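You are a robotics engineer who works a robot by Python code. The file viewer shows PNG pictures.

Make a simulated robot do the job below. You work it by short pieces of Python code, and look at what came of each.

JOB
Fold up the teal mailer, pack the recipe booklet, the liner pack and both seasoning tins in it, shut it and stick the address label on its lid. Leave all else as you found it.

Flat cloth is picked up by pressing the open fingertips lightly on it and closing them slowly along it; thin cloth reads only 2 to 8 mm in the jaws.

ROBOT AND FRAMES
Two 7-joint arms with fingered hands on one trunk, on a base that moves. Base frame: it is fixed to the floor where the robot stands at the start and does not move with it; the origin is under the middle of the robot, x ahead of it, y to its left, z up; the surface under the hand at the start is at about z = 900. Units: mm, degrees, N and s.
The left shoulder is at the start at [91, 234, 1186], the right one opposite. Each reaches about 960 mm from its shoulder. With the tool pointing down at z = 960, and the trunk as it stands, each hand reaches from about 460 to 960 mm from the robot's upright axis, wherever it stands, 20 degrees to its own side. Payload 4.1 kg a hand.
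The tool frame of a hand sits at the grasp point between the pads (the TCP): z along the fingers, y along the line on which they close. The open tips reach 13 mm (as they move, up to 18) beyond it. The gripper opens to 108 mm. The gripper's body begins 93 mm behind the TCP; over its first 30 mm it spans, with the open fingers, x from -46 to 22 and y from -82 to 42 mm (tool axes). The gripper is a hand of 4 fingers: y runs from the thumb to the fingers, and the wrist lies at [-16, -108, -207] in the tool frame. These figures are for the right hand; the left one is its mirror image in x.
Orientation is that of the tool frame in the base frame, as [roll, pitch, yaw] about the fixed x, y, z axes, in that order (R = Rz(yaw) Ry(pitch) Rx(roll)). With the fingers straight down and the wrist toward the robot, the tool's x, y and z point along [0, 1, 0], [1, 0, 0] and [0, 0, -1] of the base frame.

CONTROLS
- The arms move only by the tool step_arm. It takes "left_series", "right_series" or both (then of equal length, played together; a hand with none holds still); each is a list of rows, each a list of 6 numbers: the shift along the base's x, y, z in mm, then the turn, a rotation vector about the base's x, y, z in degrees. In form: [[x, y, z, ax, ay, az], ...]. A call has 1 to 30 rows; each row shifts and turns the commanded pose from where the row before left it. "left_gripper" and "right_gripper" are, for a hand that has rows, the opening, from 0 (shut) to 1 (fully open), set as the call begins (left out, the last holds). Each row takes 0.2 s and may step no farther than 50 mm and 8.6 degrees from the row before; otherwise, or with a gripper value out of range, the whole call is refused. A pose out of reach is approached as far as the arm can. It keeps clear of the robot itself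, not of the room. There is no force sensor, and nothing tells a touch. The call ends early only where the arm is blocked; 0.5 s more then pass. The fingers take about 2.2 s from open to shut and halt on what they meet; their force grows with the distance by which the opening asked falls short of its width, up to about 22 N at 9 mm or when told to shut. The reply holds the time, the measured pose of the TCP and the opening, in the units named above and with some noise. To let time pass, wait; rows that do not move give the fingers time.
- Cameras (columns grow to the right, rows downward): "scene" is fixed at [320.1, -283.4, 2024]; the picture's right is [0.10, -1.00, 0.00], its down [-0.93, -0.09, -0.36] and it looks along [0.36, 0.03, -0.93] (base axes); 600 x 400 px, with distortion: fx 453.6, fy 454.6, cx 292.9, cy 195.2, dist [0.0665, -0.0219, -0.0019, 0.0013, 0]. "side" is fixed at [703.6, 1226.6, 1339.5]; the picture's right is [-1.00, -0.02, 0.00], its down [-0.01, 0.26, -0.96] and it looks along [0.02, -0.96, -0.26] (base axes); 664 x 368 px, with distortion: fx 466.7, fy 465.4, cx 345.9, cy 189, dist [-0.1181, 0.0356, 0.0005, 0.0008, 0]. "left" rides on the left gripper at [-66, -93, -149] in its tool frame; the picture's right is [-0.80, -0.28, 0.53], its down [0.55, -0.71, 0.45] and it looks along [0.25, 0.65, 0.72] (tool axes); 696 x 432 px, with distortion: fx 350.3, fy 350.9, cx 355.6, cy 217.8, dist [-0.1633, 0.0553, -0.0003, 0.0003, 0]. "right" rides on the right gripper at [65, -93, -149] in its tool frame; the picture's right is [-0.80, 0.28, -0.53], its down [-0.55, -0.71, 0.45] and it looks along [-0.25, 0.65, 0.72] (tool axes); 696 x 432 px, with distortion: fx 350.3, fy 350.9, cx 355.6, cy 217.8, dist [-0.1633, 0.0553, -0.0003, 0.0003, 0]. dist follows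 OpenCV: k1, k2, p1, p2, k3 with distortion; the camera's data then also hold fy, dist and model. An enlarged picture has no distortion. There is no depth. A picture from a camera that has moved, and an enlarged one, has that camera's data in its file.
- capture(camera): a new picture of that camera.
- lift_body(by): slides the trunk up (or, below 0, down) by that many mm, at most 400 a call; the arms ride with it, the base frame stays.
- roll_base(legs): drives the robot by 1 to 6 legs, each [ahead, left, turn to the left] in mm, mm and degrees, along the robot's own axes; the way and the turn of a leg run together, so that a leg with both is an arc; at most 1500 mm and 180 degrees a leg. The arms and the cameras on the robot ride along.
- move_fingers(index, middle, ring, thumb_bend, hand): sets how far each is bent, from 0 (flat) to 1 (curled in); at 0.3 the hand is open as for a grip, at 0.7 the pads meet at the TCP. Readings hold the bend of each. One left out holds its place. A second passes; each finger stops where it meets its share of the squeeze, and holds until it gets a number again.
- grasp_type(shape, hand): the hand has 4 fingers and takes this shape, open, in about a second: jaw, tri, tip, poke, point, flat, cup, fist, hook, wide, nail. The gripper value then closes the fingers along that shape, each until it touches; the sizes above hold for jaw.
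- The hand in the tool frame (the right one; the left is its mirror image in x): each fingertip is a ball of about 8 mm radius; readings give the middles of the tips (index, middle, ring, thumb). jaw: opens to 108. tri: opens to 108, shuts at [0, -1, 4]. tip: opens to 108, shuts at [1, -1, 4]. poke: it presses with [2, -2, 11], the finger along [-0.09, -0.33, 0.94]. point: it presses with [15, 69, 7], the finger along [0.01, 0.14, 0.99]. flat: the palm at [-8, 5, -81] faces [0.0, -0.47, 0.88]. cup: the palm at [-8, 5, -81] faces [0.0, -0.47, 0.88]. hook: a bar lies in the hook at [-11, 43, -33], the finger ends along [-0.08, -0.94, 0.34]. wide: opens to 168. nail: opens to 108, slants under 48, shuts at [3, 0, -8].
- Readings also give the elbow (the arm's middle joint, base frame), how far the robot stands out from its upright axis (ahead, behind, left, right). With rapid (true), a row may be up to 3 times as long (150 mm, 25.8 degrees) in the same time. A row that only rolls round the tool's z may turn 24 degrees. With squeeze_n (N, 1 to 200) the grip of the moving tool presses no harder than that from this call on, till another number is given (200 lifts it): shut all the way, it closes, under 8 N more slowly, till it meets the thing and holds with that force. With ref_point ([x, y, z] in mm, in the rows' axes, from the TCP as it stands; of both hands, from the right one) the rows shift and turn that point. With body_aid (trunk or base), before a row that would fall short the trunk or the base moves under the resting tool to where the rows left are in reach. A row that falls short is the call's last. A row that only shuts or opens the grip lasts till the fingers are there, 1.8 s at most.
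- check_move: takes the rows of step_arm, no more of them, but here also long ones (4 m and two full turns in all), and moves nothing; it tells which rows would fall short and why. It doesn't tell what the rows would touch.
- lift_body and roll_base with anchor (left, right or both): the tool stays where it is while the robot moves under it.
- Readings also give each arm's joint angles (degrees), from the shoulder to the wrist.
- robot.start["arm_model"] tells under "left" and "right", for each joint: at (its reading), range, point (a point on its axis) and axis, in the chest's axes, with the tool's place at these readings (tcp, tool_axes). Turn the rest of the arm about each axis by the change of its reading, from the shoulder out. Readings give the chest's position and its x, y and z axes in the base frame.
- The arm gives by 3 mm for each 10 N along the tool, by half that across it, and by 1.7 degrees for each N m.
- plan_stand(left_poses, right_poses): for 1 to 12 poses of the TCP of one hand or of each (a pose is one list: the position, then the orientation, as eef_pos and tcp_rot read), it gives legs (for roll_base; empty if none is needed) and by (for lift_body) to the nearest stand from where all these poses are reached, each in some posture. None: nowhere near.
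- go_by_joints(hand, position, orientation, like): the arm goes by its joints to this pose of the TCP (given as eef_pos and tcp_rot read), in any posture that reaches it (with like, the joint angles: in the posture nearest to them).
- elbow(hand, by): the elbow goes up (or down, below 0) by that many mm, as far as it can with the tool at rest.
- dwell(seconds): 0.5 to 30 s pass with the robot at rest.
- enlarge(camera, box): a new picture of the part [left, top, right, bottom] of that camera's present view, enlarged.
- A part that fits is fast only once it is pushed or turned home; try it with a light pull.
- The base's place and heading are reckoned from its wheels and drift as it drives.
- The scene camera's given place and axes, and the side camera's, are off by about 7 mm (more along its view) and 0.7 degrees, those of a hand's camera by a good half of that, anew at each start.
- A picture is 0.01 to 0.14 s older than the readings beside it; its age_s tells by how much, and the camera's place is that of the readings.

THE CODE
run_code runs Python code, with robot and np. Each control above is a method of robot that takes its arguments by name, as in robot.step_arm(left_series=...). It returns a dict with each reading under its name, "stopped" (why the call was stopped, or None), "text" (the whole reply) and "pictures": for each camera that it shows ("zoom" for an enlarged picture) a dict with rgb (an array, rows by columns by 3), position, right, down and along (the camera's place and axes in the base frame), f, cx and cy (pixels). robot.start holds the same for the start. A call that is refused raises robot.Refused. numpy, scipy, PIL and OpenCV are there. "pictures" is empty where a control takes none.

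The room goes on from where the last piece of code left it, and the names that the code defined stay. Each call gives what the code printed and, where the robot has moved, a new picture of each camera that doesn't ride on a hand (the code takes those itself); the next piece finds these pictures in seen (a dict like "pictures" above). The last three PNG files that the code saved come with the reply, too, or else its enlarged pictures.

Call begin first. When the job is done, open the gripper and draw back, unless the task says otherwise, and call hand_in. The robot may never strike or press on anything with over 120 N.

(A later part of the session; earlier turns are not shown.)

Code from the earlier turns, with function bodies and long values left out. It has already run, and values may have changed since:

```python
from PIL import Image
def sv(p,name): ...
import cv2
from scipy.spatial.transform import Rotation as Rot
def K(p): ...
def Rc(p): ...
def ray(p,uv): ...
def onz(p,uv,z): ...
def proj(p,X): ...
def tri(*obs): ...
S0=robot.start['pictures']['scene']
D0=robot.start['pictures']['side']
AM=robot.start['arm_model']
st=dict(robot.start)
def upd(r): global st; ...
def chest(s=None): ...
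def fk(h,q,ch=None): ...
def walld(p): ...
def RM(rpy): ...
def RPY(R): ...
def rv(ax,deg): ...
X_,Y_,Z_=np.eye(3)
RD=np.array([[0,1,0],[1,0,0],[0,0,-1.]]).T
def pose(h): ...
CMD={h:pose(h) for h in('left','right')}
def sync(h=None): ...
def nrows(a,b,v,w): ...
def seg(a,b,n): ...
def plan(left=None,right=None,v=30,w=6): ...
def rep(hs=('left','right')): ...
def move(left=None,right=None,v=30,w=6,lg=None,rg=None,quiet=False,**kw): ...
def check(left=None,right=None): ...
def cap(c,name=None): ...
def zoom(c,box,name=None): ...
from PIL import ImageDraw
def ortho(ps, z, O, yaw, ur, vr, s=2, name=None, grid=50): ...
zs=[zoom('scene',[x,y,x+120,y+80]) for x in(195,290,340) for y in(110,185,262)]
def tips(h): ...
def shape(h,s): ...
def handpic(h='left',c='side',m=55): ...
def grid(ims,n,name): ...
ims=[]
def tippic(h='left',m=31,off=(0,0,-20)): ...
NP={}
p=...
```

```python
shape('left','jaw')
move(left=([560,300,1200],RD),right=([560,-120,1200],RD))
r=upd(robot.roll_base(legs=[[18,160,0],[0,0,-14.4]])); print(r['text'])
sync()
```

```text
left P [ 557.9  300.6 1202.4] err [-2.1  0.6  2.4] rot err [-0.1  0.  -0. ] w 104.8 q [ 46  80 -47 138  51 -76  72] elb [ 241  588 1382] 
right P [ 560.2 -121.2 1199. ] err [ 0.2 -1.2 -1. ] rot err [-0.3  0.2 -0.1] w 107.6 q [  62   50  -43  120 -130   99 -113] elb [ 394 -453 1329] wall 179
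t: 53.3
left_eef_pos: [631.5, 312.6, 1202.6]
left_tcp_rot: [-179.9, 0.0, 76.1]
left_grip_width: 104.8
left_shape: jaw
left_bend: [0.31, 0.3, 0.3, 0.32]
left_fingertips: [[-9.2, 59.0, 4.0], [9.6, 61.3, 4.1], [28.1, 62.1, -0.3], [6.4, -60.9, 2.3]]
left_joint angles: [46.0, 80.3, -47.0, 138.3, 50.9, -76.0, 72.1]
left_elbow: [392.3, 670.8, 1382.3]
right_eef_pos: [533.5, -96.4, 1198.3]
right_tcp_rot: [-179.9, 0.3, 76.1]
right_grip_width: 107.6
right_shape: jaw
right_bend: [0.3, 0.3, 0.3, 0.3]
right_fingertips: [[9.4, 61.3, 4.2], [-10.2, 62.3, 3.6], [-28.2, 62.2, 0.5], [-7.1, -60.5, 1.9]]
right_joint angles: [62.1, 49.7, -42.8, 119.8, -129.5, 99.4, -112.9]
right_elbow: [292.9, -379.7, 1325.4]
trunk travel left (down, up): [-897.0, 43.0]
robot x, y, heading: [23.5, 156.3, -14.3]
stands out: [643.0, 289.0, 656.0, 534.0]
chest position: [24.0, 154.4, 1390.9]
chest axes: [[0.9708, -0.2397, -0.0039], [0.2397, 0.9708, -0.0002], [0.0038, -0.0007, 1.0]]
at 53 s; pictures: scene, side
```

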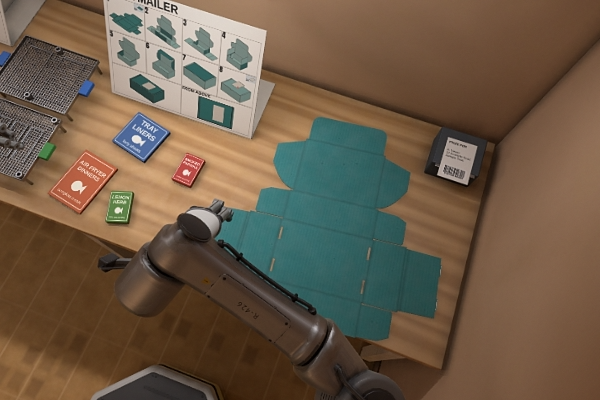

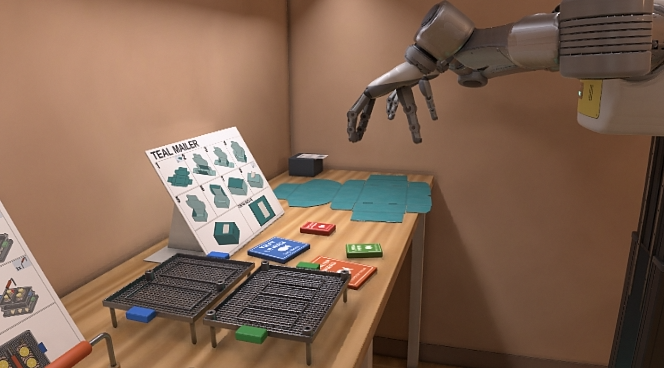

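```python
def ori(yaw=0,pitch=0,roll=0): return rv(Z_,yaw)@rv(Y_,-pitch)@rv(X_,roll)@RD
def at(h,P,R,f=0):
    t=np.array(st[h+'_fingertips'][f]) if isinstance(f,int) else np.array(f,float)
    return (np.array(P,float)-R@t,R)
shape('right','point'); upd(robot.dwell(seconds=0.7)); print(st['right_fingertips'])
CAL=[]
def calshot(h,f=0):
    upd(robot.dwell(seconds=0.5))
    T=tips(h)[f]; o={'T':T,'h':h}
    for c,p0 in(('scene',S0),('side',D0)):
        uv=proj(p0,T)[0]; o[c]=zoom(c,[uv[0]-45,uv[1]-30,uv[0]+45,uv[1]+30]) if c=='scene' else zoom(c,[uv[0]-54,uv[1]-30,uv[0]+54,uv[1]+30])
    CAL.append(o)
for P,yaw in(([700,-150,1100],-10),([800,-380,1020],-20),([880,-150,980],-10),([640,-300,970],-20),([640,-50,970],-10),([800,80,1000],0)):
    move(right=at('right',P,ori(yaw,35))); calshot('right')
def crop(p,X,m=60,k=2):
    u=proj(p,X)[0]; x0,y0=int(round(u[0]))-m,int(round(u[1]))-m
    im=cv2.copyMakeBorder(np.asarray(p['rgb']),200,200,200,200,0)[y0+200:y0+200+2*m,x0+200:x0+200+2*m]
    im=cv2.resize(im,None,fx=k,fy=k,interpolation=cv2.INTER_CUBIC)
    c=(u-[x0,y0]+0.5)*k-0.5
    rr=8*p['f']/np.linalg.norm(X-p['position'])*k
    im=np.clip((im/255.)**0.7*255,0,255).astype(np.uint8)
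    cv2.circle(im,(int(c[0]*16),int(c[1]*16)),int(rr*16),(255,0,0),1,cv2.LINE_AA,4)
    return im
grid([crop(o[c],o['T'],50,2) for c in('scene','side') for o in CAL],6,'a.png')
```

```text
[[15.0, 66.8, -0.4], [-10.4, -8.4, -59.2], [-27.1, -11.5, -67.7], [10.8, 33.5, -29.4]]
right P [ 618.4 -139.8 1093.8] err [-25.3  15.5  32.4] rot err [ 1.3  8.  -1.5] w 0.0 q [ 117   21 -147  116 -164   66  -16] elb [ 403 -140 1569] wall 485
right P [ 630.4 -161.6 1084.4] err [-113.3  213.9  103. ] rot err [1.8 8.4 6.6] w 0.0 q [ 115   23 -147  113 -164   64  -18] elb [ 401 -157 1560] wall 467
right P [ 708.6   58.5 1045. ] err [-115.1  213.8  103.6] rot err [0.4 8.7 6.3] w 0.0 q [ 104   12 -122   89 -154   60  -47] elb [ 428 -101 1471] wall 529
right P [ 470.6  -81.9 1034.2] err [-113.1  213.6  102.8] rot err [1.7 8.2 6.6] w 0.0 q [  97   22 -130  133 -164  101  -26] elb [ 427 -184 1443] wall 448
right P [ 469.5  158.8 1036.9] err [-114.2  214.1  105.5] rot err [0.5 8.4 6.5] w 0.0 q [ 101   -1 -110  117 -150  102  -39] elb [ 430  -18 1415] wall 609
right P [ 631.6  281.2 1063.6] err [-113.9  216.2  102.2] rot err [-1.1  8.6  6.5] w 0.0 q [ 100   -1  -99   85 -152   72  -67] elb [ 427  -18 1408] wall 608
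at 75 s; pictures: scene, side, a.png
```

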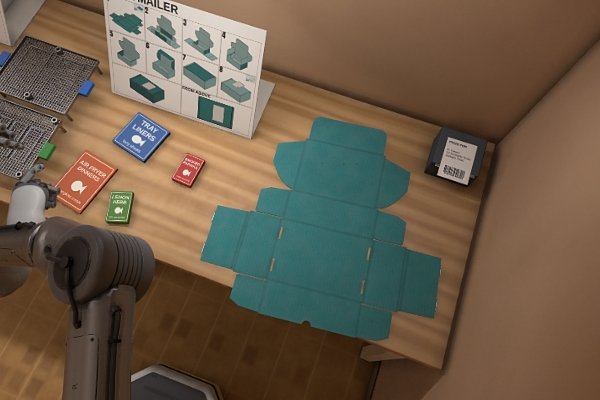

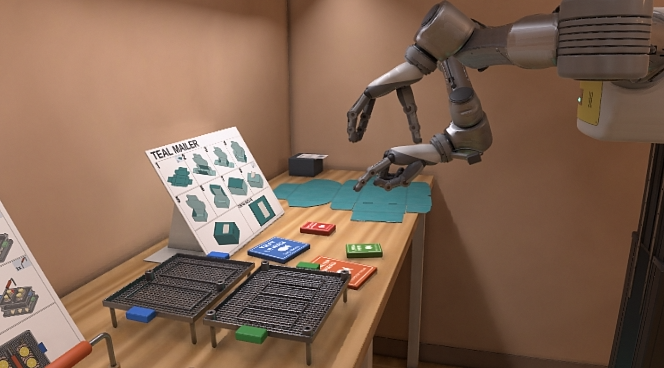

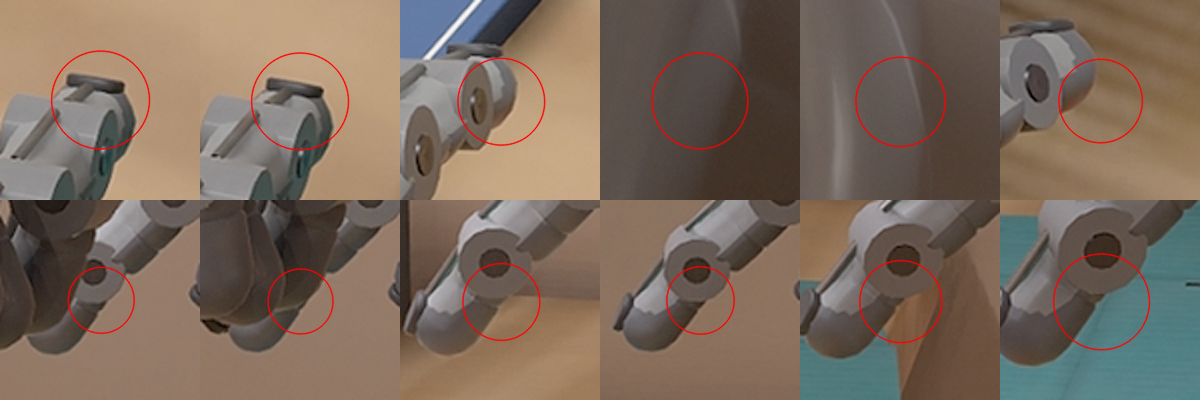

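```python
sync()
class Short(Exception): pass
def move(left=None,right=None,v=30,w=6,lg=None,rg=None,quiet=False,tol=9,rtol=4,chk=True,**kw):
    rows,end=plan(left,right,v,w); N=len(next(iter(rows.values())))
    for i in range(0,N,30):
        a={h+'_series':rows[h][i:i+30] for h in rows}
        if chk:
            c=robot.check_move(**a)
            if not c['text'].startswith('every row'): print(c['text'][:900]); raise Short('check')
        if lg is not None: a['left_gripper']=lg
        if rg is not None: a['right_gripper']=rg
        r=upd(robot.step_arm(**a,**kw))
        bad=bool(r.get('stopped'))
        for h in rows:
            P,R=CMD[h]
            for d in a[h+'_series']: P=P+np.array(d[:3]); R=Rot.from_rotvec(np.radians(d[3:])).as_matrix()@R
            CMD[h]=(P,R); m=pose(h)
            if np.linalg.norm(m[0]-P)>tol or np.degrees(Rot.from_matrix(m[1]@R.T).magnitude())>rtol: bad=True
        extra=[l for l in r['text'].split('\n') if l.split(':')[0] not in r]
        if extra: print('TEXT:',extra)
        if bad:
            rep(rows.keys())
            for h in rows: sync(h)
            raise Short('off')
    if not quiet: rep(rows.keys())
    return True
def ik(h,P,R,q0,qp=None,it=80,ch=None):
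    q=np.array(q0,float); rg=np.array(AM[h]['range'])
    for k in range(it):
        p,Rt,pts,axs=fk(h,q,ch)
        e=np.r_[(np.array(P)-p),Rot.from_matrix(R@Rt.T).as_rotvec()*200]
        J=np.vstack([np.cross(axs,p-pts).T,axs.T*200])
        Jp=J.T@np.linalg.inv(J@J.T+100*np.eye(6))
        dq=Jp@e
        if qp is not None and k<it-10: dq+=(np.eye(7)-np.linalg.pinv(J)@J)@np.radians(np.array(qp)-q)*0.3
        m=np.abs(dq).max()
        if m>0.3: dq*=0.3/m
        q=np.clip(q+np.degrees(dq),rg[:,0],rg[:,1])
    return q,float(np.linalg.norm(e)),pts
ZB=[zoom('scene',[x,y,x+120,y+80]) for x in(195,290,340) for y in(110,185,262)]
ortho(ZB,903,(589,-318.5),-8.4,(-180,430),(-320,320),1.7,'a.png')
ZI=[zoom('scene',[x,y,x+120,y+80]) for x,y in((40,140),(100,100),(100,150))]
QH=[46,70,-47,110,51,-66,56]
for P in([600,-100,1250],[650,-100,1200],[600,-150,920]):
    q,e,pts=ik('right',P,ori(-14),QH,QH); print(q,e,pts[3],walld(pts[3]))
```

```text
[ 69.4  48.8 -53.9 123.7  52.1 -98.1  79.6] 6.617822259773888e-13 [ 317.7 -363.5 1345.7] 246.2798675551487
[ 66.4  43.5 -56.8 113.2  45.1 -92.1  74.8] 4.557687729283809e-13 [ 330.6 -342.2 1311.9] 270.2069617613272
[ 36.8  39.8 -62.7 102.2  15.5 -69.2  72.4] 4.0381693728674683e-13 [ 218.5 -341.1 1146.8] 242.20267400647276
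at 75 s; pictures: a.png
```

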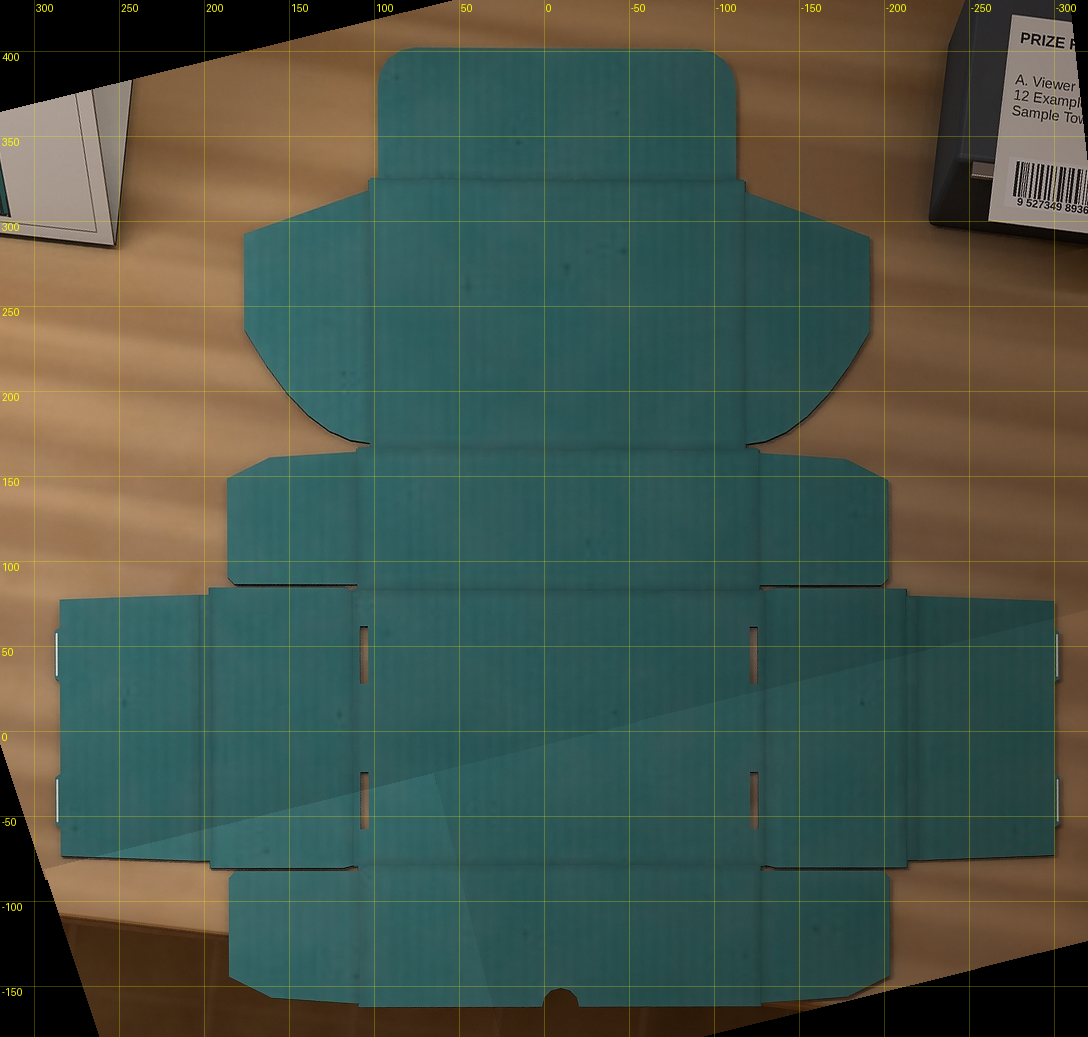

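```python
move(right=([631,100,1070],None))
move(right=([620,-40,1150],ori(-14,15)))
move(left=([600,450,1250],ori(-14)))
q,e,pts=ik('right',[640,-80,1200],ori(-14,10),QH,QH); print(q,e,pts[3])
q0=np.array(st['right_joint angles'])
for t in np.linspace(0,1,9):
    P,R,pts,_=fk('right',q0+(q-q0)*t); print(P,pts[3],pts[6],round(walld(pts[3])))
```

```text
right P [ 628.6   97.4 1072.5] err [-2.4 -2.6  2.5] rot err [0. 0. 0.] w 0.0 q [ 100   22 -108  108 -161   70  -60] elb [ 424 -168 1457] wall 462
right P [ 619.3  -40.  1151.7] err [-0.7  0.   1.7] rot err [0.1 0.1 0. ] w 0.0 q [ 108   40 -108  111 -135   66  -66] elb [ 373 -255 1544] wall 365
left P [ 597.8  449.5 1248.6] err [-2.2 -0.5 -1.4] rot err [-0.  -0.   0.1] w 104.8 q [ 36 115 -44 140  65 -45  62] elb [ 245  712 1540] 
[ 61.1  40.9 -58.9 119.   28.8 -93.3  78.8] 3.1388609165069074e-13 [ 322.1 -336.  1285.9]
[ 615.1  -40.  1155.8] [ 372.3 -251.8 1548.5] [ 499.2  -27.7 1293.3] 368
[ 524.8   90.3 1132.3] [ 377.9 -264.2 1515.1] [ 460.7   18.2 1284.4] 358
[ 470.5  200.4 1200.7] [ 380.  -276.2 1481.3] [ 433.6   58.8 1305.8] 347
[ 480.7  250.7 1311.4] [ 378.7 -287.8 1447.4] [ 428.4   81.8 1346.3] 335
[ 545.5  230.3 1400.7] [ 373.9 -298.8 1413.6] [ 446.5   80.4 1387.7] 323
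[ 627.1  157.6 1425.9] [ 365.9 -309.3 1380.3] [ 479.4   55.4 1412.2] 311
[ 683.7   65.2 1381.7] [ 354.5 -319.  1347.7] [ 513.1   15.  1410.7] 299
[ 689.1  -18.5 1293.8] [ 339.8 -328.  1316.1] [ 534.5  -30.  1385.5] 286
[ 640.  -80. 1200.] [ 322.1 -336.  1285.9] [ 536.8  -71.  1347.4] 274
at 81 s; pictures: scene, side
```

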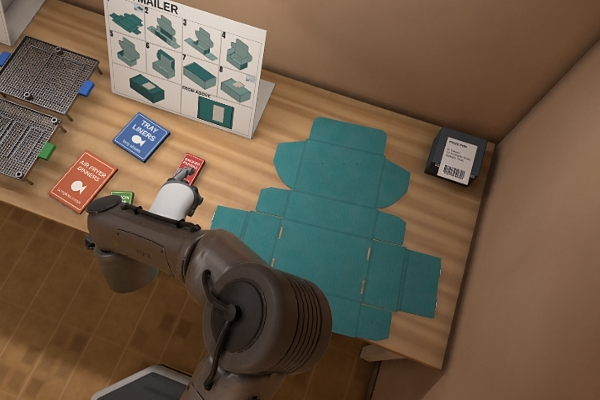

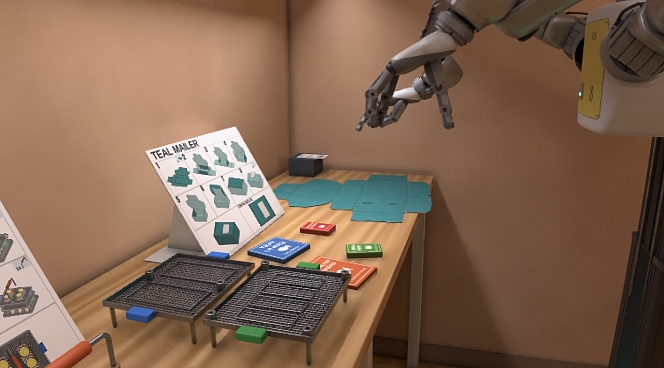

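```python
def gj(h,P,R,like):
    r=upd(robot.go_by_joints(hand=h,position=[float(x) for x in P],orientation=[float(x) for x in RPY(R)],like=[float(x) for x in like]))
    extra=[l for l in r['text'].split('\n') if l.split(':')[0] not in r]
    if extra: print(extra)
    CMD[h]=(np.array(P,float),R); rep([h])
    if np.linalg.norm(pose(h)[0]-P)>4: sync(h)
gj('right',[640,-80,1200],ori(-14,10),q)
```

```text
right P [ 640.   -80.1 1199.8] err [ 0.  -0.1 -0.2] rot err [ 0.2 -0.  -0.1] w 0.0 q [ 60  40 -57 120  28 -95  78] elb [ 318 -332 1276] wall 277
at 85 s; pictures: scene, side
```

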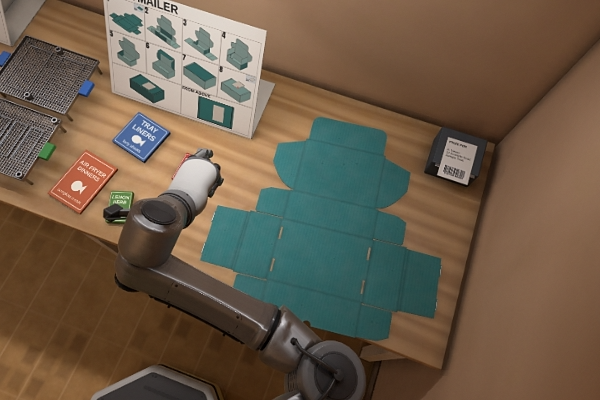

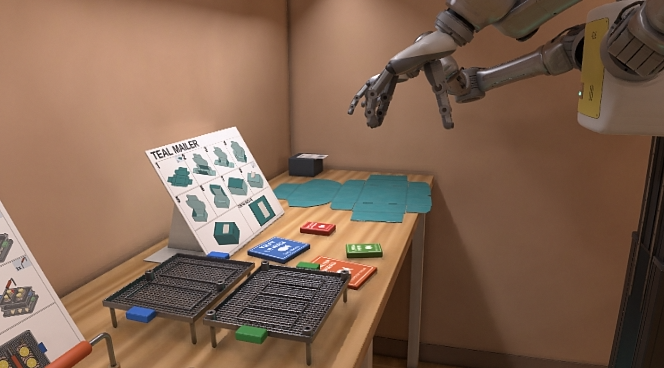

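```python
CAL=[]
for P,yaw in(([760,-150,1150],-10),([800,-350,1030],-25),([870,-150,990],-10),([680,-300,990],-20),([660,-60,990],-10),([800,100,1010],0)):
    move(right=at('right',P,ori(yaw,42))); calshot('right')
grid([crop(o[c],o['T'],50,2) for c in('scene','side') for o in CAL],6,'a.png')
```

```text
right P [ 706.5 -155.3 1106.5] err [-2.3  0.9  1.5] rot err [-0.2  0.1  0.1] w 0.0 q [ 41  42 -62 100 -26 -57  91] elb [ 233 -357 1181] wall 230
right P [ 748.2 -343.   985.8] err [-0.7 -0.3  0.8] rot err [-0.  -0.1  0.2] w 0.0 q [ 38  39 -58  64 -42 -41 114] elb [ 227 -341 1158] wall 244
right P [ 820.9 -156.5  943.3] err [ 2.1 -0.3 -1.7] rot err [-0.2  0.  -0.1] w 0.0 q [ 46  20 -64  43 -59 -31 128] elb [ 304 -230 1145] wall 372
right P [ 628.5 -298.   944.4] err [ 0.  -0.8 -0.6] rot err [-0.1  0.  -0.2] w 0.0 q [ 24  46 -59  84 -51 -47 117] elb [ 129 -369 1138] wall 192
right P [607.9 -64.4 944.8] err [-0.9  1.8 -0.2] rot err [-0.3  0.2 -0. ] w 0.0 q [ 24  30 -68  92 -52 -59 101] elb [ 157 -284 1080] wall 281
right P [747.6  86.5 964.7] err [-3.   1.5 -0.3] rot err [-0.1  0.3 -0. ] w 0.0 q [ 41   9 -69  64 -47 -47 103] elb [ 289 -160 1108] wall 435
at 101 s; pictures: scene, side, a.png
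```

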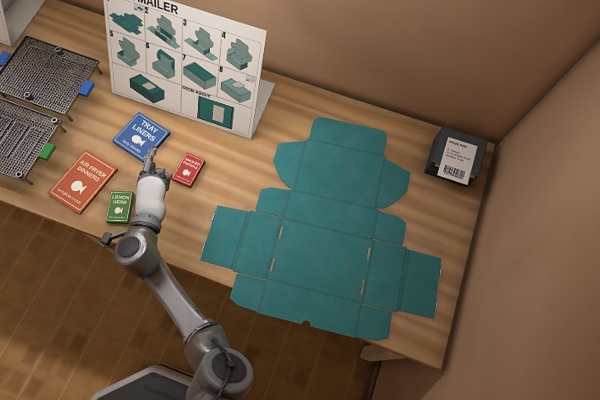

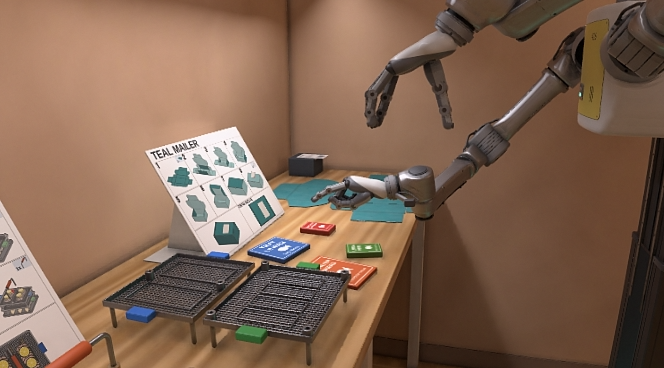

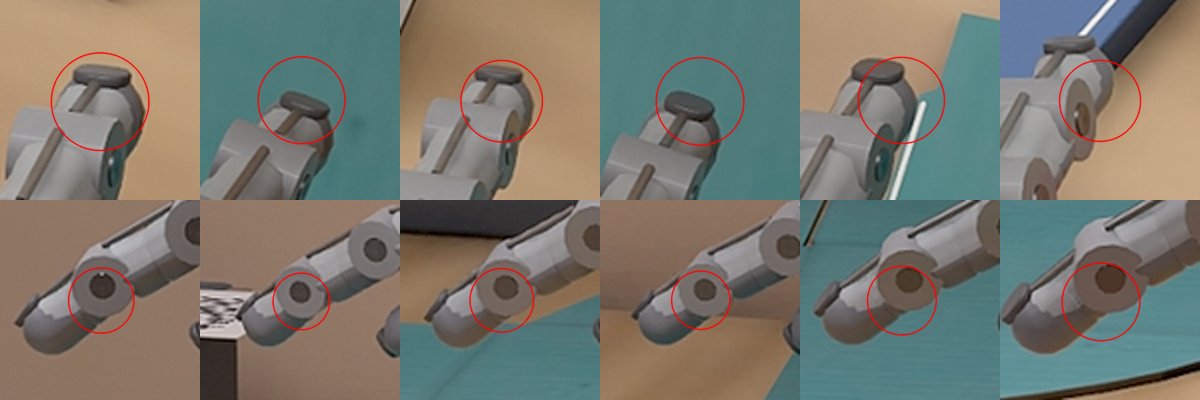

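```python
from scipy.optimize import least_squares
obsS=[(102,118),(97,138),(98,108),(82,138),(78,106),(78,81)]
obsD=[(52,125),(67,121),(61,119),(63,121),(54,118),(44,119)]
def uncrop(p,X,xy,m=50,k=2):
    u=proj(p,X)[0]; x0,y0=int(round(u[0]))-m,int(round(u[1]))-m
    return (np.array(xy)+0.5)/k-0.5+[x0,y0]
OBS={'scene':[],'side':[]}
for c,ob in(('scene',obsS),('side',obsD)):
    for o,xy in zip(CAL,ob): OBS[c].append((o[c],o['T'],uncrop(o[c],o['T'],xy)))
COR={'scene':np.zeros(6),'side':np.zeros(6)}
def corr(p,x):
    q=dict(p); R=Rot.from_rotvec(np.radians(x[3:])).as_matrix()@Rc(p)
    q['position']=np.array(p['position'])+x[:3]; q['right'],q['down'],q['along']=R.T; q['raw']=p
    return q
def fitcam(c):
    def f(x):
        r=[(proj(corr(p,x),T)[0]-uv)*np.linalg.norm(T-p['position'])/p['f']/0.8 for p,T,uv in OBS[c]]
        return np.r_[np.concatenate(r),x[:3]/8,x[3:]/0.7]
    s=least_squares(f,np.zeros(6)); COR[c]=s.x; print(c,np.round(s.x,2).tolist(),s.fun[:-6]*0.8)
fitcam('scene');fitcam('side')
Sc=corr(S0,COR['scene']); Dc=corr(D0,COR['side'])
print(tri((Sc,(201,259)),(Dc,(403,222))),tri((Sc,(218,206)),(Dc,(352,220))))
move(right=([600,-80,1050],ori(-14,15)))
p=zoom('side',[260,150,450,240],'a.png'); ZD=p
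```

```text
scene [9.3, 8.55, -3.18, -0.94, 0.09, 0.93] [-0.4 -0.2  0.4 -0.1 -0.   0.6  0.  -0.6 -0.7 -0.   0.5  0.3]
side [-15.72, 4.28, 0.33, -0.23, -0.13, 0.17] [ 0.9 -0.7 -0.5  0.4 -0.1  0.3 -0.2 -0.3 -0.2  0.2  0.4  0.2]
(array([560.3, -36.4, 903.9]), [2.7, 2.7]) (array([705. , -54.4, 902.8]), [1.2, 1.2])
right P [ 598.1  -80.3 1052.2] err [-1.9 -0.3  2.2] rot err [ 0.1 -0.1 -0. ] w 0.0 q [ 35  32 -57 117  -2 -86  71] elb [ 228 -303 1127] wall 281
at 103 s; pictures: scene, side, a.png
```

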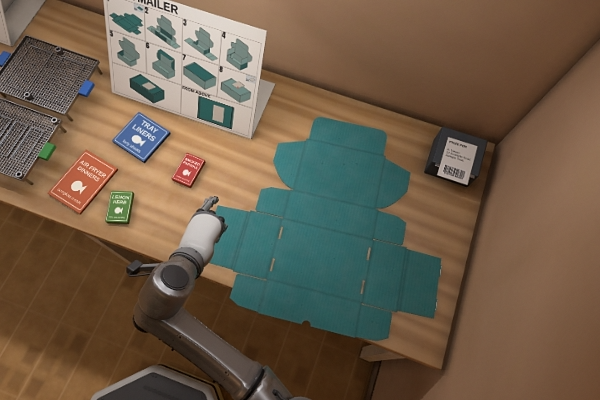

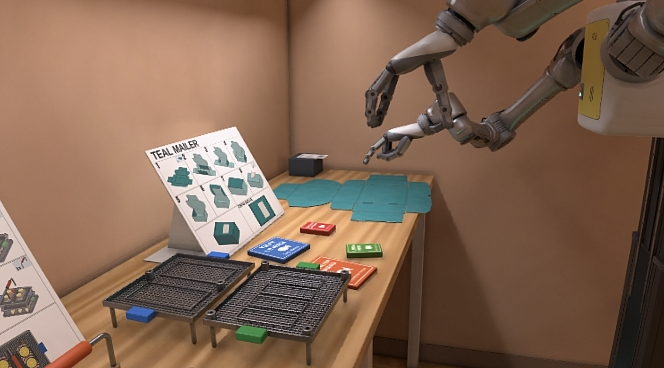

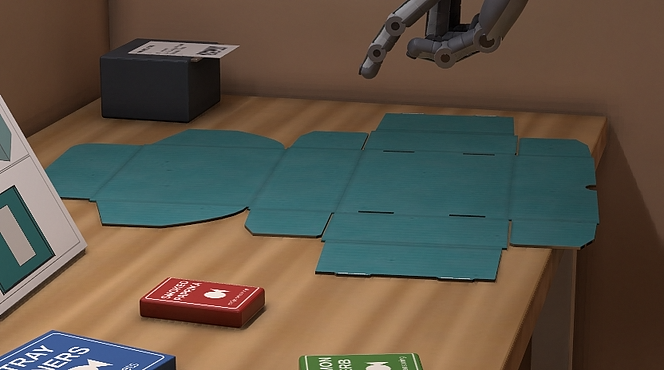

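```python
def zoom(c,box,name=None):
    r=robot.enlarge(camera=c,box=[int(b) for b in box]); p=r['pictures']['zoom']
    if c in COR: p=corr(p,COR[c])
    if name: sv(p,name)
    return p
def cap(c,name=None):
    p=robot.capture(camera=c)['pictures'][c]
    if c in COR: p=corr(p,COR[c])
    if name: sv(p,name)
    return p
ZBc=[corr(p,COR['scene']) for p in ZB]; ZIc=[corr(p,COR['scene']) for p in ZI]; ZDc=corr(ZD,COR['side'])
def H(R=np.eye(3),t=(0,0,0)):
    M=np.eye(4);M[:3,:3]=R;M[:3,3]=t;return M
def panels(a):
    g=lambda k:a.get(k,0); out={}
    def put(n,M,pts): out[n]=(np.array([[x,y,0,1] for x,y in pts])@M.T)[:,:3]
    # each panel frame: x away from its hinge, y along it, z = inside face
    def child(M,x,y,yaw,ang): return M@H(rv(Z_,yaw),(x,y,0))@H(rv(Y_,-ang) if ang else np.eye(3))
    I=np.eye(4)
    put('base',I,[(-81.5,-121.5),(81.5,-121.5),(81.5,121.5),(-81.5,121.5)])
    for n,x,yaw in(('F',-81.5,180),('B',81.5,0)):
        M=child(I,x,0,yaw,g(n)); put(n,M,[(0,-118),(82.5,-118),(82.5,118),(0,118)])
        for s in(1,-1):
            nm=n+('L' if (s==1)==(n=='B') else 'R')
            E=child(M,0,118*s,90*s,g(nm)); put(nm,E,[(x_,-s*y_) for x_,y_ in[(0,2.5),(73,2.5),(76.5,6),(76.5,65),(52,77),(0,80.5)]])
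        if n=='B':
            T=child(M,82.5,0,0,g('T')); put('T',T,[(0,-110.5),(157.5,-110.5),(157.5,110.5),(0,110.5)])
            for s,nm in((1,'DL'),(-1,'DR')):
                E=child(T,0,109.5*s,90*s,g(nm)); put(nm,E,[(x_,-s*y_) for x_,y_ in[(0,3),(12,4),(25,10),(38,20),(50,33),(62,50),(74.5,70),(74.5,125),(0,151)]])
            Kk=child(T,157.5,0,0,g('K')); put('K',Kk,[(0,-105.5),(57,-105.5),(71,-100),(77,-86),(77,86),(71,100),(57,105.5),(0,105.5)])
    for n,s in(('L',1),('R',-1)):
        M=child(I,0,121.5*s,90*s,g(n)); put(n,M,[(0,-82),(84,-82),(84,82),(0,82)])
        i=g(n+'i'); M=child(M,84,0,0,a.get(n+'s',i/2)); put(n+'s',M,[(0,-78.5),(6.5,-78.5),(6.5,78.5),(0,78.5)])
        M=child(M,6.5,0,0,i-a.get(n+'s',i/2)); put(n+'i',M,[(0,-78.5),(80.5,-75),(80.5,-57),(83,-55),(83,-30),(80.5,-28),(80.5,28),(83,30),(83,55),(80.5,57),(80.5,75),(0,78.5)])
    return out
BX=dict(x=583.,y=-331.,yaw=-7.5,z=903.); ANG={}
def BR(b=None): b=b or BX; return rv(Z_,b['yaw']) if b['yaw'] else np.eye(3)
def B(u,v,w=0,b=None): b=b or BX; return BR(b)@np.array([u,v,w],float)+[b['x'],b['y'],b['z']]
def toB(P,b=None): b=b or BX; return (np.array(P,float)-[b['x'],b['y'],b['z']])@BR(b)
def over(p,a=None,b=None,k=1,name=None,gam=0.8,pts=(),only=None):
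    im=np.asarray(p['rgb']).astype(np.uint8); im=(255*(im/255.)**gam).astype(np.uint8)
    if k!=1: im=cv2.resize(im,None,fx=k,fy=k,interpolation=cv2.INTER_CUBIC)
    im=im.copy()
    for n,P in panels(ANG if a is None else a).items():
        if only is not None and n not in only: continue
        Q=np.concatenate([np.linspace(P[i],P[(i+1)%len(P)],6) for i in range(len(P))])
        Wd=np.array([B(*q,b=b) for q in Q])
        c=(Wd-p['position'])@Rc(p)
        if (c[:,2]<20).any(): continue
        uv=(proj(p,Wd)+0.5)*k-0.5
        cv2.polylines(im,[np.round(np.clip(uv,-5000,5000)*16).astype(np.int32)],True,(255,60,60),1,cv2.LINE_AA,4)
    for q in pts:
        u=(proj(p,q)[0]+0.5)*k-0.5; cv2.circle(im,(int(u[0]),int(u[1])),3,(255,255,0),-1)
    if name: Image.fromarray(im).save(name)
    return im
# carry the raw-camera blank pose over to the corrected camera
def viaraw(u,v):
    P=rv(Z_,-8.4)@np.array([u+2,v-8.5,0])+[589,-318.5,903]; return onz(Sc,proj(S0,P)[0],903)
src=np.array([(0,290),(0,-290),(-160,0),(400,0)]); dst=np.array([viaraw(*s)[:2] for s in src])
def fit2d(src,dst):
    a=src-src.mean(0);b=dst-dst.mean(0); th=np.arctan2((a[:,0]*b[:,1]-a[:,1]*b[:,0]).sum(),(a*b).sum())
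    R=np.array([[np.cos(th),-np.sin(th)],[np.sin(th),np.cos(th)]]); t=dst.mean(0)-R@src.mean(0)
    return t,np.degrees(th),dst-(src@R.T+t)
t,th,res=fit2d(src,dst); print(t,th,res); BX.update(x=t[0],y=t[1],yaw=th)
over(ZDc,k=1.5,name='a.png')
ortho([Sc]+ZBc+ZIc,900,(0,0),-14,(440,1150),(-550,600),1.0,'b.png')
```

```text
[ 597.2 -333.3] -7.328076270996347 [[-0.5 -1.1]
 [ 0.6  0.1]
 [ 0.6  1.1]
 [-0.7 -0.1]]
at 103 s; pictures: a.png, b.png
```

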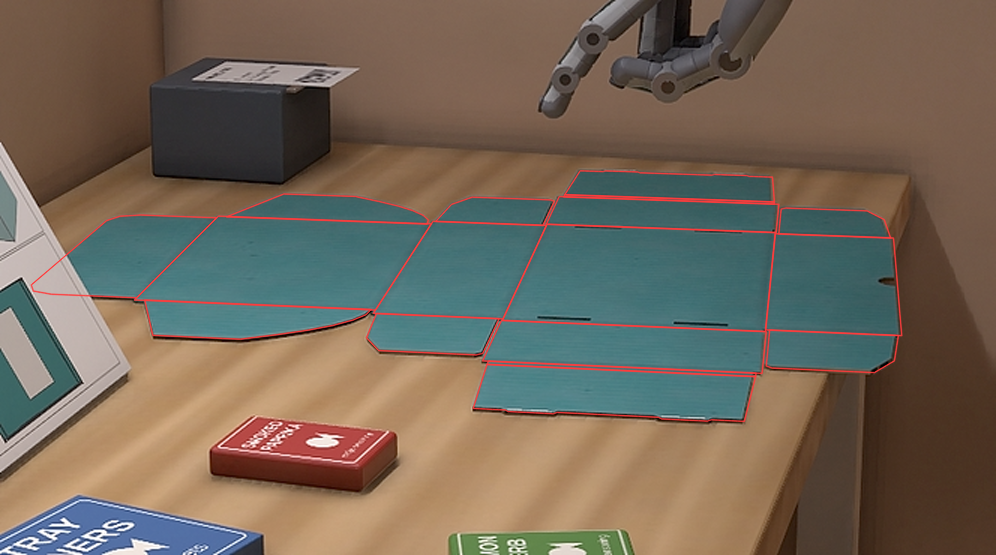

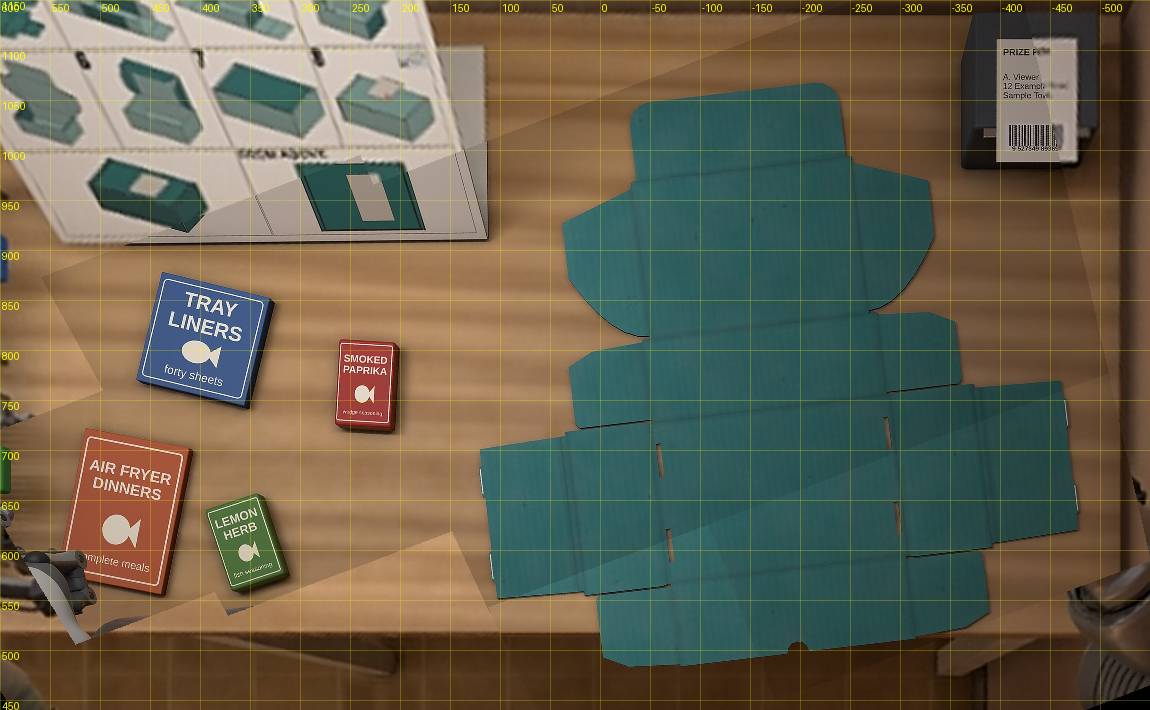

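```python
TY=-14.
def T(t1,t2,z=900): return rv(Z_,TY)@np.array([t1,t2,0.])+[0,0,z]
def toT(P): return np.array(P,float)@rv(Z_,TY)
shape('right','jaw')
Rr=ori(BX['yaw'])
move(right=(B(50,30,100),Rr)); move(right=(B(50,30,30),Rr))
def rel(h,d,R=None,**kw): return move(**{h:(CMD[h][0]+np.array(d,float),R)},**kw)
for i in range(13):
    rel('right',[0,0,-5 if i<2 else -1.5],quiet=True)
    print(round(CMD['right'][0][2],1),st['right_eef_pos'],tips('right')[:,2],np.array(st['right_fingertips'])[:,1],st['right_tcp_rot'])
    if pose('right')[0][2]-CMD['right'][0][2]>2.2 and i>1: break
rep()
```

```text
right P [ 649.3 -309.  1003.6] err [-1.3  1.   0.6] rot err [-0.1  0.2 -0.2] w 105.7 q [ 40  51 -50  94  38 -58  45] elb [ 206 -399 1218] wall 183
right P [ 651.3 -311.9  934.1] err [ 0.7 -1.9  1.1] rot err [ 0.   0.3 -0.2] w 105.7 q [ 37  46 -51  86  34 -51  44] elb [ 207 -375 1184] wall 207
928.0 [650.3, -309.3, 928.0] [924.  923.7 927.6 926.4] [ 59.6  62.2  62.1 -61.3] [-179.8, 0.1, 82.5]
923.0 [651.6, -309.7, 924.3] [920.3 920.  923.9 922.7] [ 59.6  62.2  62.1 -61.3] [-179.8, 0.1, 82.5]
921.5 [649.6, -310.1, 921.0] [917.  916.7 920.6 919.4] [ 59.6  62.2  62.1 -61.3] [-179.8, 0.1, 82.5]
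920.0 [649.7, -309.8, 919.2] [915.2 914.9 918.8 917.6] [ 59.6  62.2  62.1 -61.3] [-179.8, 0.1, 82.5]
918.5 [649.8, -310.0, 919.5] [915.5 915.2 919.1 917.9] [ 59.6  62.2  62.1 -61.3] [-179.8, 0.1, 82.5]
917.0 [650.1, -310.0, 917.6] [913.6 913.3 917.2 916. ] [ 59.6  62.2  62.1 -61.3] [-179.8, 0.1, 82.5]
915.5 [650.8, -308.6, 916.9] [912.9 912.6 916.5 915.3] [ 59.6  62.2  62.1 -61.3] [-179.8, 0.1, 82.5]
914.0 [651.3, -309.8, 916.9] [913.  912.7 916.6 915.2] [ 59.6  62.2  62.1 -61.3] [-179.9, 0.1, 82.5]
left P [ 599.5  449.1 1250. ] err [-0.5 -0.9  0. ] rot err [0.  0.1 0.1] w 104.8 q [ 38 114 -46 140  66 -45  62] elb [ 244  711 1538] 
right P [ 651.3 -309.8  916.9] err [0.7 0.2 2.9] rot err [-0.1  0.1 -0.2] w 105.7 q [ 36  44 -51  83  32 -49  44] elb [ 208 -367 1177] wall 214
at 111 s; pictures: scene, side
```

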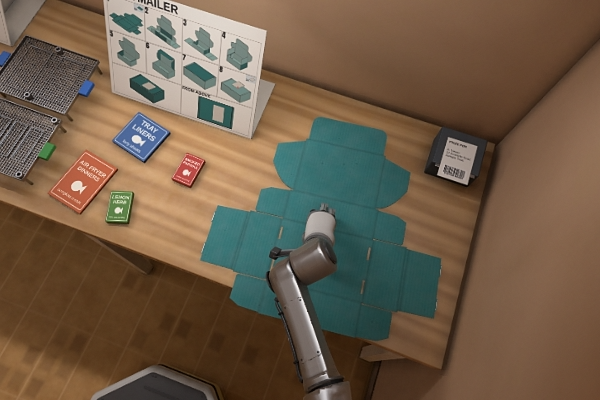

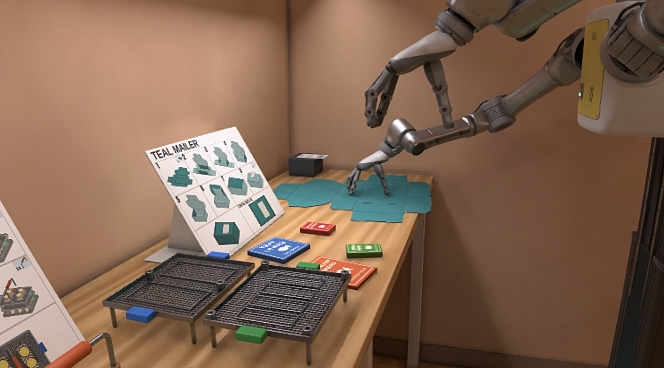

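```python
BX['z']=904.
c=T(575,-10); BN=dict(x=c[0],y=c[1],yaw=TY,z=904.)
def mix(a,b,t): return {k:a[k]+(b[k]-a[k])*t for k in a}
move(right=(B(50,30,10.5),ori(BX['yaw'],1.2)))
b=mix(BX,BN,0.35)
move(right=(B(50,30,10.5,b),ori(b['yaw'],1.2)),v=10)
over(zoom('scene',[170,100,470,350]),b=b,k=1.5,name='a.png')
```

```text
right P [ 650.9 -308.8  914.9] err [0.3 1.2 0.4] rot err [ 0.   0.3 -0.2] w 105.7 q [ 36  44 -51  84  31 -48  44] elb [ 205 -366 1176] wall 214
right P [ 636.6 -246.2  915.2] err [-0.3  1.4  0.7] rot err [-0.  -0.1  0.1] w 105.7 q [ 33  41 -52  91  22 -56  53] elb [ 195 -348 1150] wall 229
at 113 s; pictures: scene, side, a.png
```

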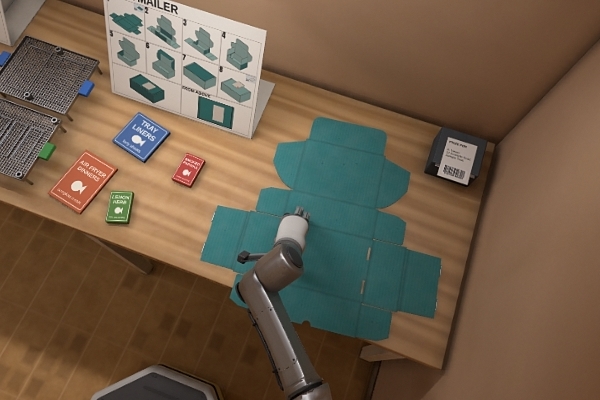

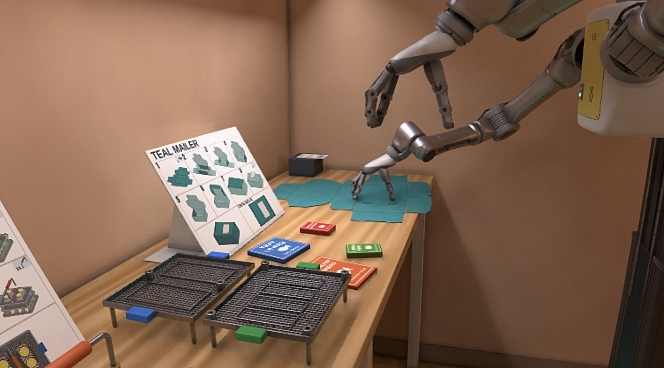

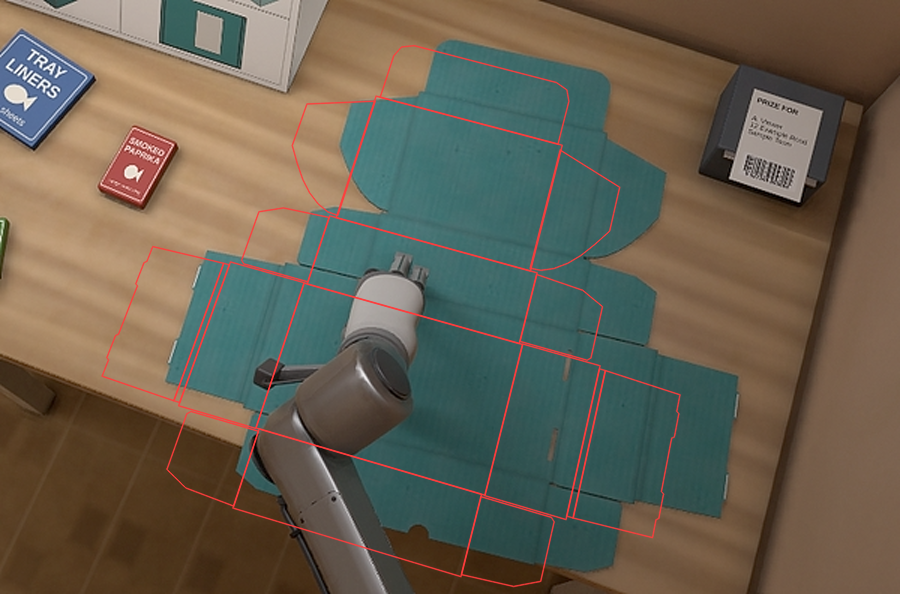

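```python
for i in range(6):
    rel('right',[0,0,-1.5],quiet=True); upd(robot.dwell(seconds=0.5))
    print(round(CMD['right'][0][2],1),st['right_eef_pos'],tips('right')[:,2],np.array(st['right_fingertips'])[:,1],st['right_tcp_rot'],st['right_bend'])
    if pose('right')[0][2]-CMD['right'][0][2]>3.5: break
P=tips('right').mean(0); uv=proj(Dc,P)[0]
zoom('side',[uv[0]-54,uv[1]-40,uv[0]+54,uv[1]+20],'a.png')
```

```text
913.0 [636.1, -248.2, 914.4] [912.  911.7 915.6 911.2] [ 59.6  62.2  62.1 -61.3] [178.7, 0.0, 80.5] [0.31, 0.3, 0.3, 0.31]
911.5 [636.6, -248.0, 913.1] [910.9 910.6 914.7 909.7] [ 59.6  60.8  62.1 -60.4] [178.4, 0.1, 80.5] [0.31, 0.3, 0.3, 0.32]
910.0 [636.7, -248.2, 912.9] [910.7 910.3 914.3 910.1] [ 59.6  60.8  62.1 -59.6] [178.5, 0.0, 80.6] [0.31, 0.3, 0.3, 0.35]
908.5 [637.1, -248.1, 913.0] [910.8 910.4 914.4 909.7] [ 59.6  60.8  62.1 -58.7] [178.5, 0.0, 80.6] [0.31, 0.3, 0.3, 0.34]
at 117 s; pictures: scene, side, a.png
```

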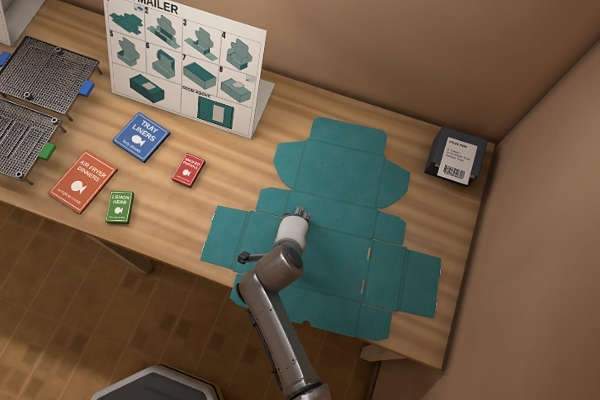

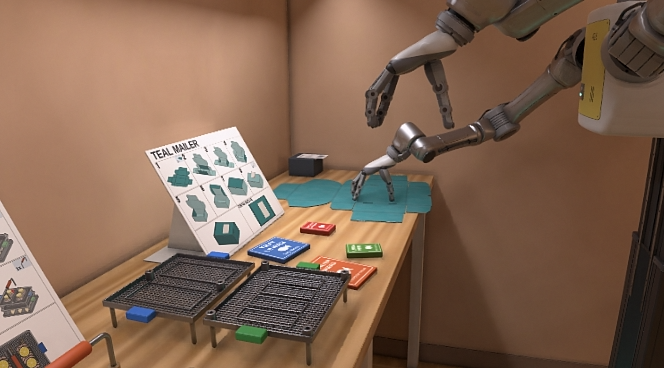

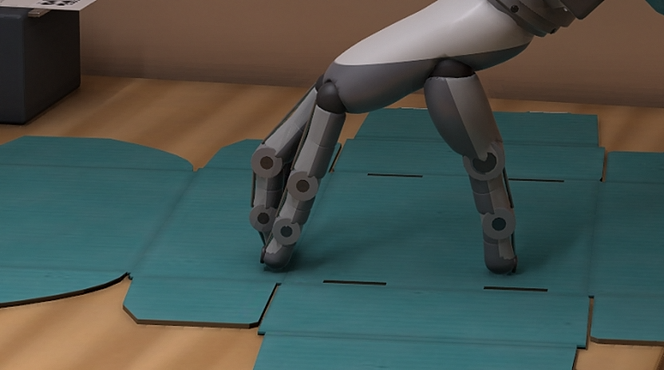

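```python
BX['z']=903.;BN['z']=903.
rel('right',[0,0,2])
def carry(h,b0,b1,n=1):
    P,R=CMD[h]; out=[]
    for t in np.linspace(0,1,n+1)[1:]:
        b=mix(b0,b1,t); out.append((B(*toB(P,b0),b=b),BR(b)@BR(b0).T@R))
    return out
b=mix(BX,BN,0.3)
move(right=carry('right',BX,b),v=10)
over(zoom('scene',[170,100,470,350]),b=b,k=1.5,name='a.png')
```

```text
right P [ 636.7 -248.1  913.2] err [-0.2 -0.5  2.7] rot err [-0.  -0.3  0.3] w 102.2 q [ 33  41 -51  90  21 -55  53] elb [ 199 -350 1147] wall 228
right P [ 626.8 -194.6  913.7] err [-0.6 -1.   3.2] rot err [-0.3  0.2  0.5] w 102.0 q [ 32  36 -52  94  16 -62  58] elb [ 201 -328 1132] wall 250
at 119 s; pictures: scene, side, a.png
```

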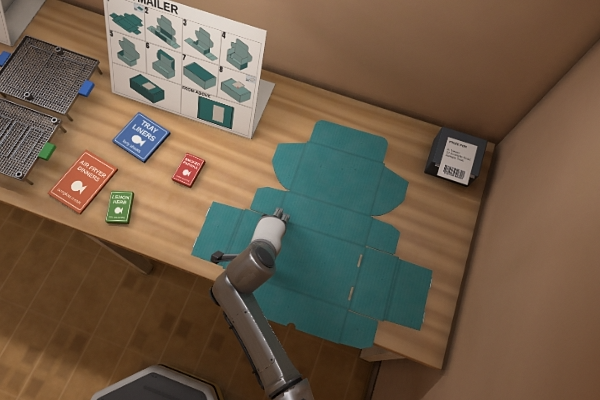

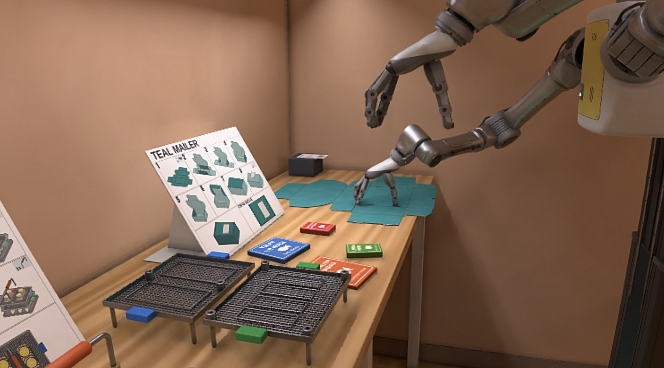

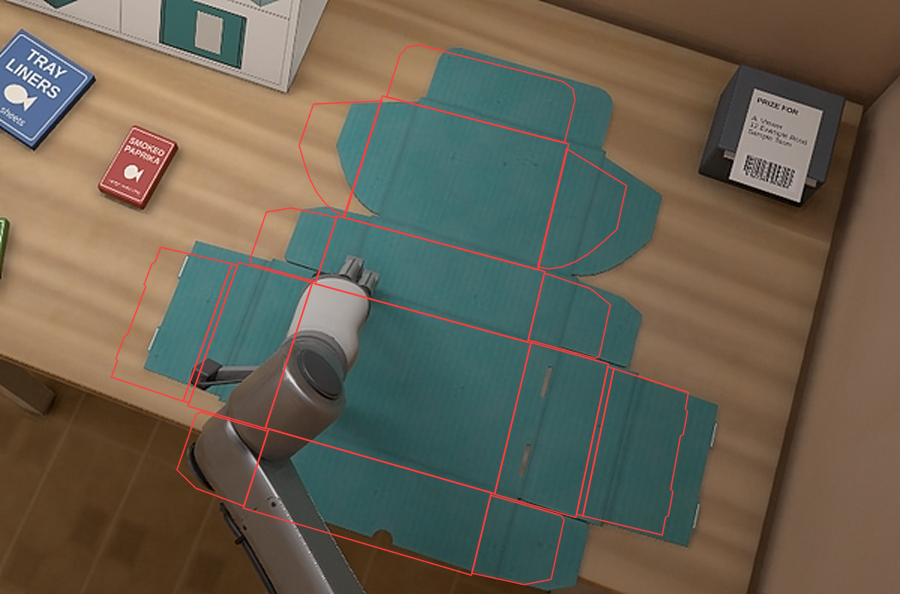

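```python
from scipy.optimize import minimize
rel('right',[0,0,60])
def masks(p):
    im=cv2.GaussianBlur(np.asarray(p['rgb']).astype(np.float32),(0,0),0.7); r,g,b=im[...,0],im[...,1],im[...,2]
    s=(g-r)/(g+r+8); sb=(b-r)/(b+r+8)
    teal=(s>0.08)&(np.abs(b-g)/(g+b+8)<0.11)
    brown=(s<-0.075)&(sb<-0.15)
    return teal.astype(np.float32),(teal|brown).astype(np.float32)
def rend(p,a,b):
    h,w=p['rgb'].shape[:2]; im=np.zeros((h,w),np.uint8); Rb=BR(b); o=np.array([b['x'],b['y'],b['z']]); R=Rc(p)
    for n,P in panels(a).items():
        c=(P@Rb.T+o-p['position'])@R
        if 'dist' in p: uv=proj(p,np.concatenate([np.linspace(P[i],P[(i+1)%len(P)],4) for i in range(len(P))])@Rb.T+o)
        else: uv=c[:,:2]/c[:,2:]*p['f']+[p['cx'],p['cy']]
        cv2.fillPoly(im,[np.round(np.clip(uv,-3000,3000)*64).astype(np.int32)],255,cv2.LINE_AA,6)
    return im.astype(np.float32)/255
def fitbox(ps,keys=(),pose_=True,blurs=(6,2)):
    Ms=[masks(p) for p in ps]
    ks=(['x','y','yaw'] if pose_ else [])+list(keys)
    def unp(x):
        a=dict(ANG);b=dict(BX)
        for k,v in zip(ks,x): (b if k in('x','y','yaw') else a)[k]=float(v)
        return a,b
    x=np.array([BX[k] if k in BX else ANG.get(k,0) for k in ks],float)
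    stp=np.array([0.3 if k=='yaw' else 1. for k in ks])
    for bl in blurs:
        def res(x):
            a,b=unp(x); return np.concatenate([cv2.GaussianBlur((rend(p,a,b)-m)*w,(0,0),bl)[::2,::2].ravel() for p,(m,w) in zip(ps,Ms)])
        for it in range(10):
            r=res(x); J=np.array([(res(x+np.eye(len(x))[i]*stp[i])-res(x-np.eye(len(x))[i]*stp[i]))/2 for i in range(len(x))]).T
            Hh=J.T@J; d=-np.linalg.solve(Hh+0.02*np.eye(len(x)),J.T@r)*stp
            best=min([(float((res(x+d*s)**2).sum()),s) for s in(0,0.5,1,2,4)])
            x=x+d*best[1]
            if np.abs(d*best[1]).max()<0.1: break
    a,b=unp(x); ANG.update(a);BX.update(b)
    print('box T',toT([BX['x'],BX['y'],0])[:2],'yaw %.1f'%BX['yaw'],{k:round(v) for k,v in ANG.items()})
def views(sw=135,dw=95,c=None):
    c=B(40,0,50) if c is None else c
    u=proj(Sc,c)[0]; v=proj(Dc,c)[0]
    return [zoom('scene',[u[0]-sw*1.2,u[1]-sw*.8,u[0]+sw*1.2,u[1]+sw*.8]),zoom('side',[v[0]-dw*1.2,v[1]-dw*.665,v[0]+dw*1.2,v[1]+dw*.665])]
def show(ps,name='a.png',k=1.0,**kw): grid([over(p,k=k,**kw) for p in ps],2,name)
BX.update(mix(BX,BN,0.15))
ps=views(); fitbox(ps); show(ps)
```

```text
right P [ 628.1 -193.   973.2] err [0.7 0.6 2.7] rot err [-0.2 -0.1  0.2] w 105.4 q [ 35  39 -50 102  20 -70  58] elb [ 207 -344 1152] wall 236
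box T [ 644.  -158.9] yaw -11.6 {}
at 120 s; pictures: scene, side, a.png
```

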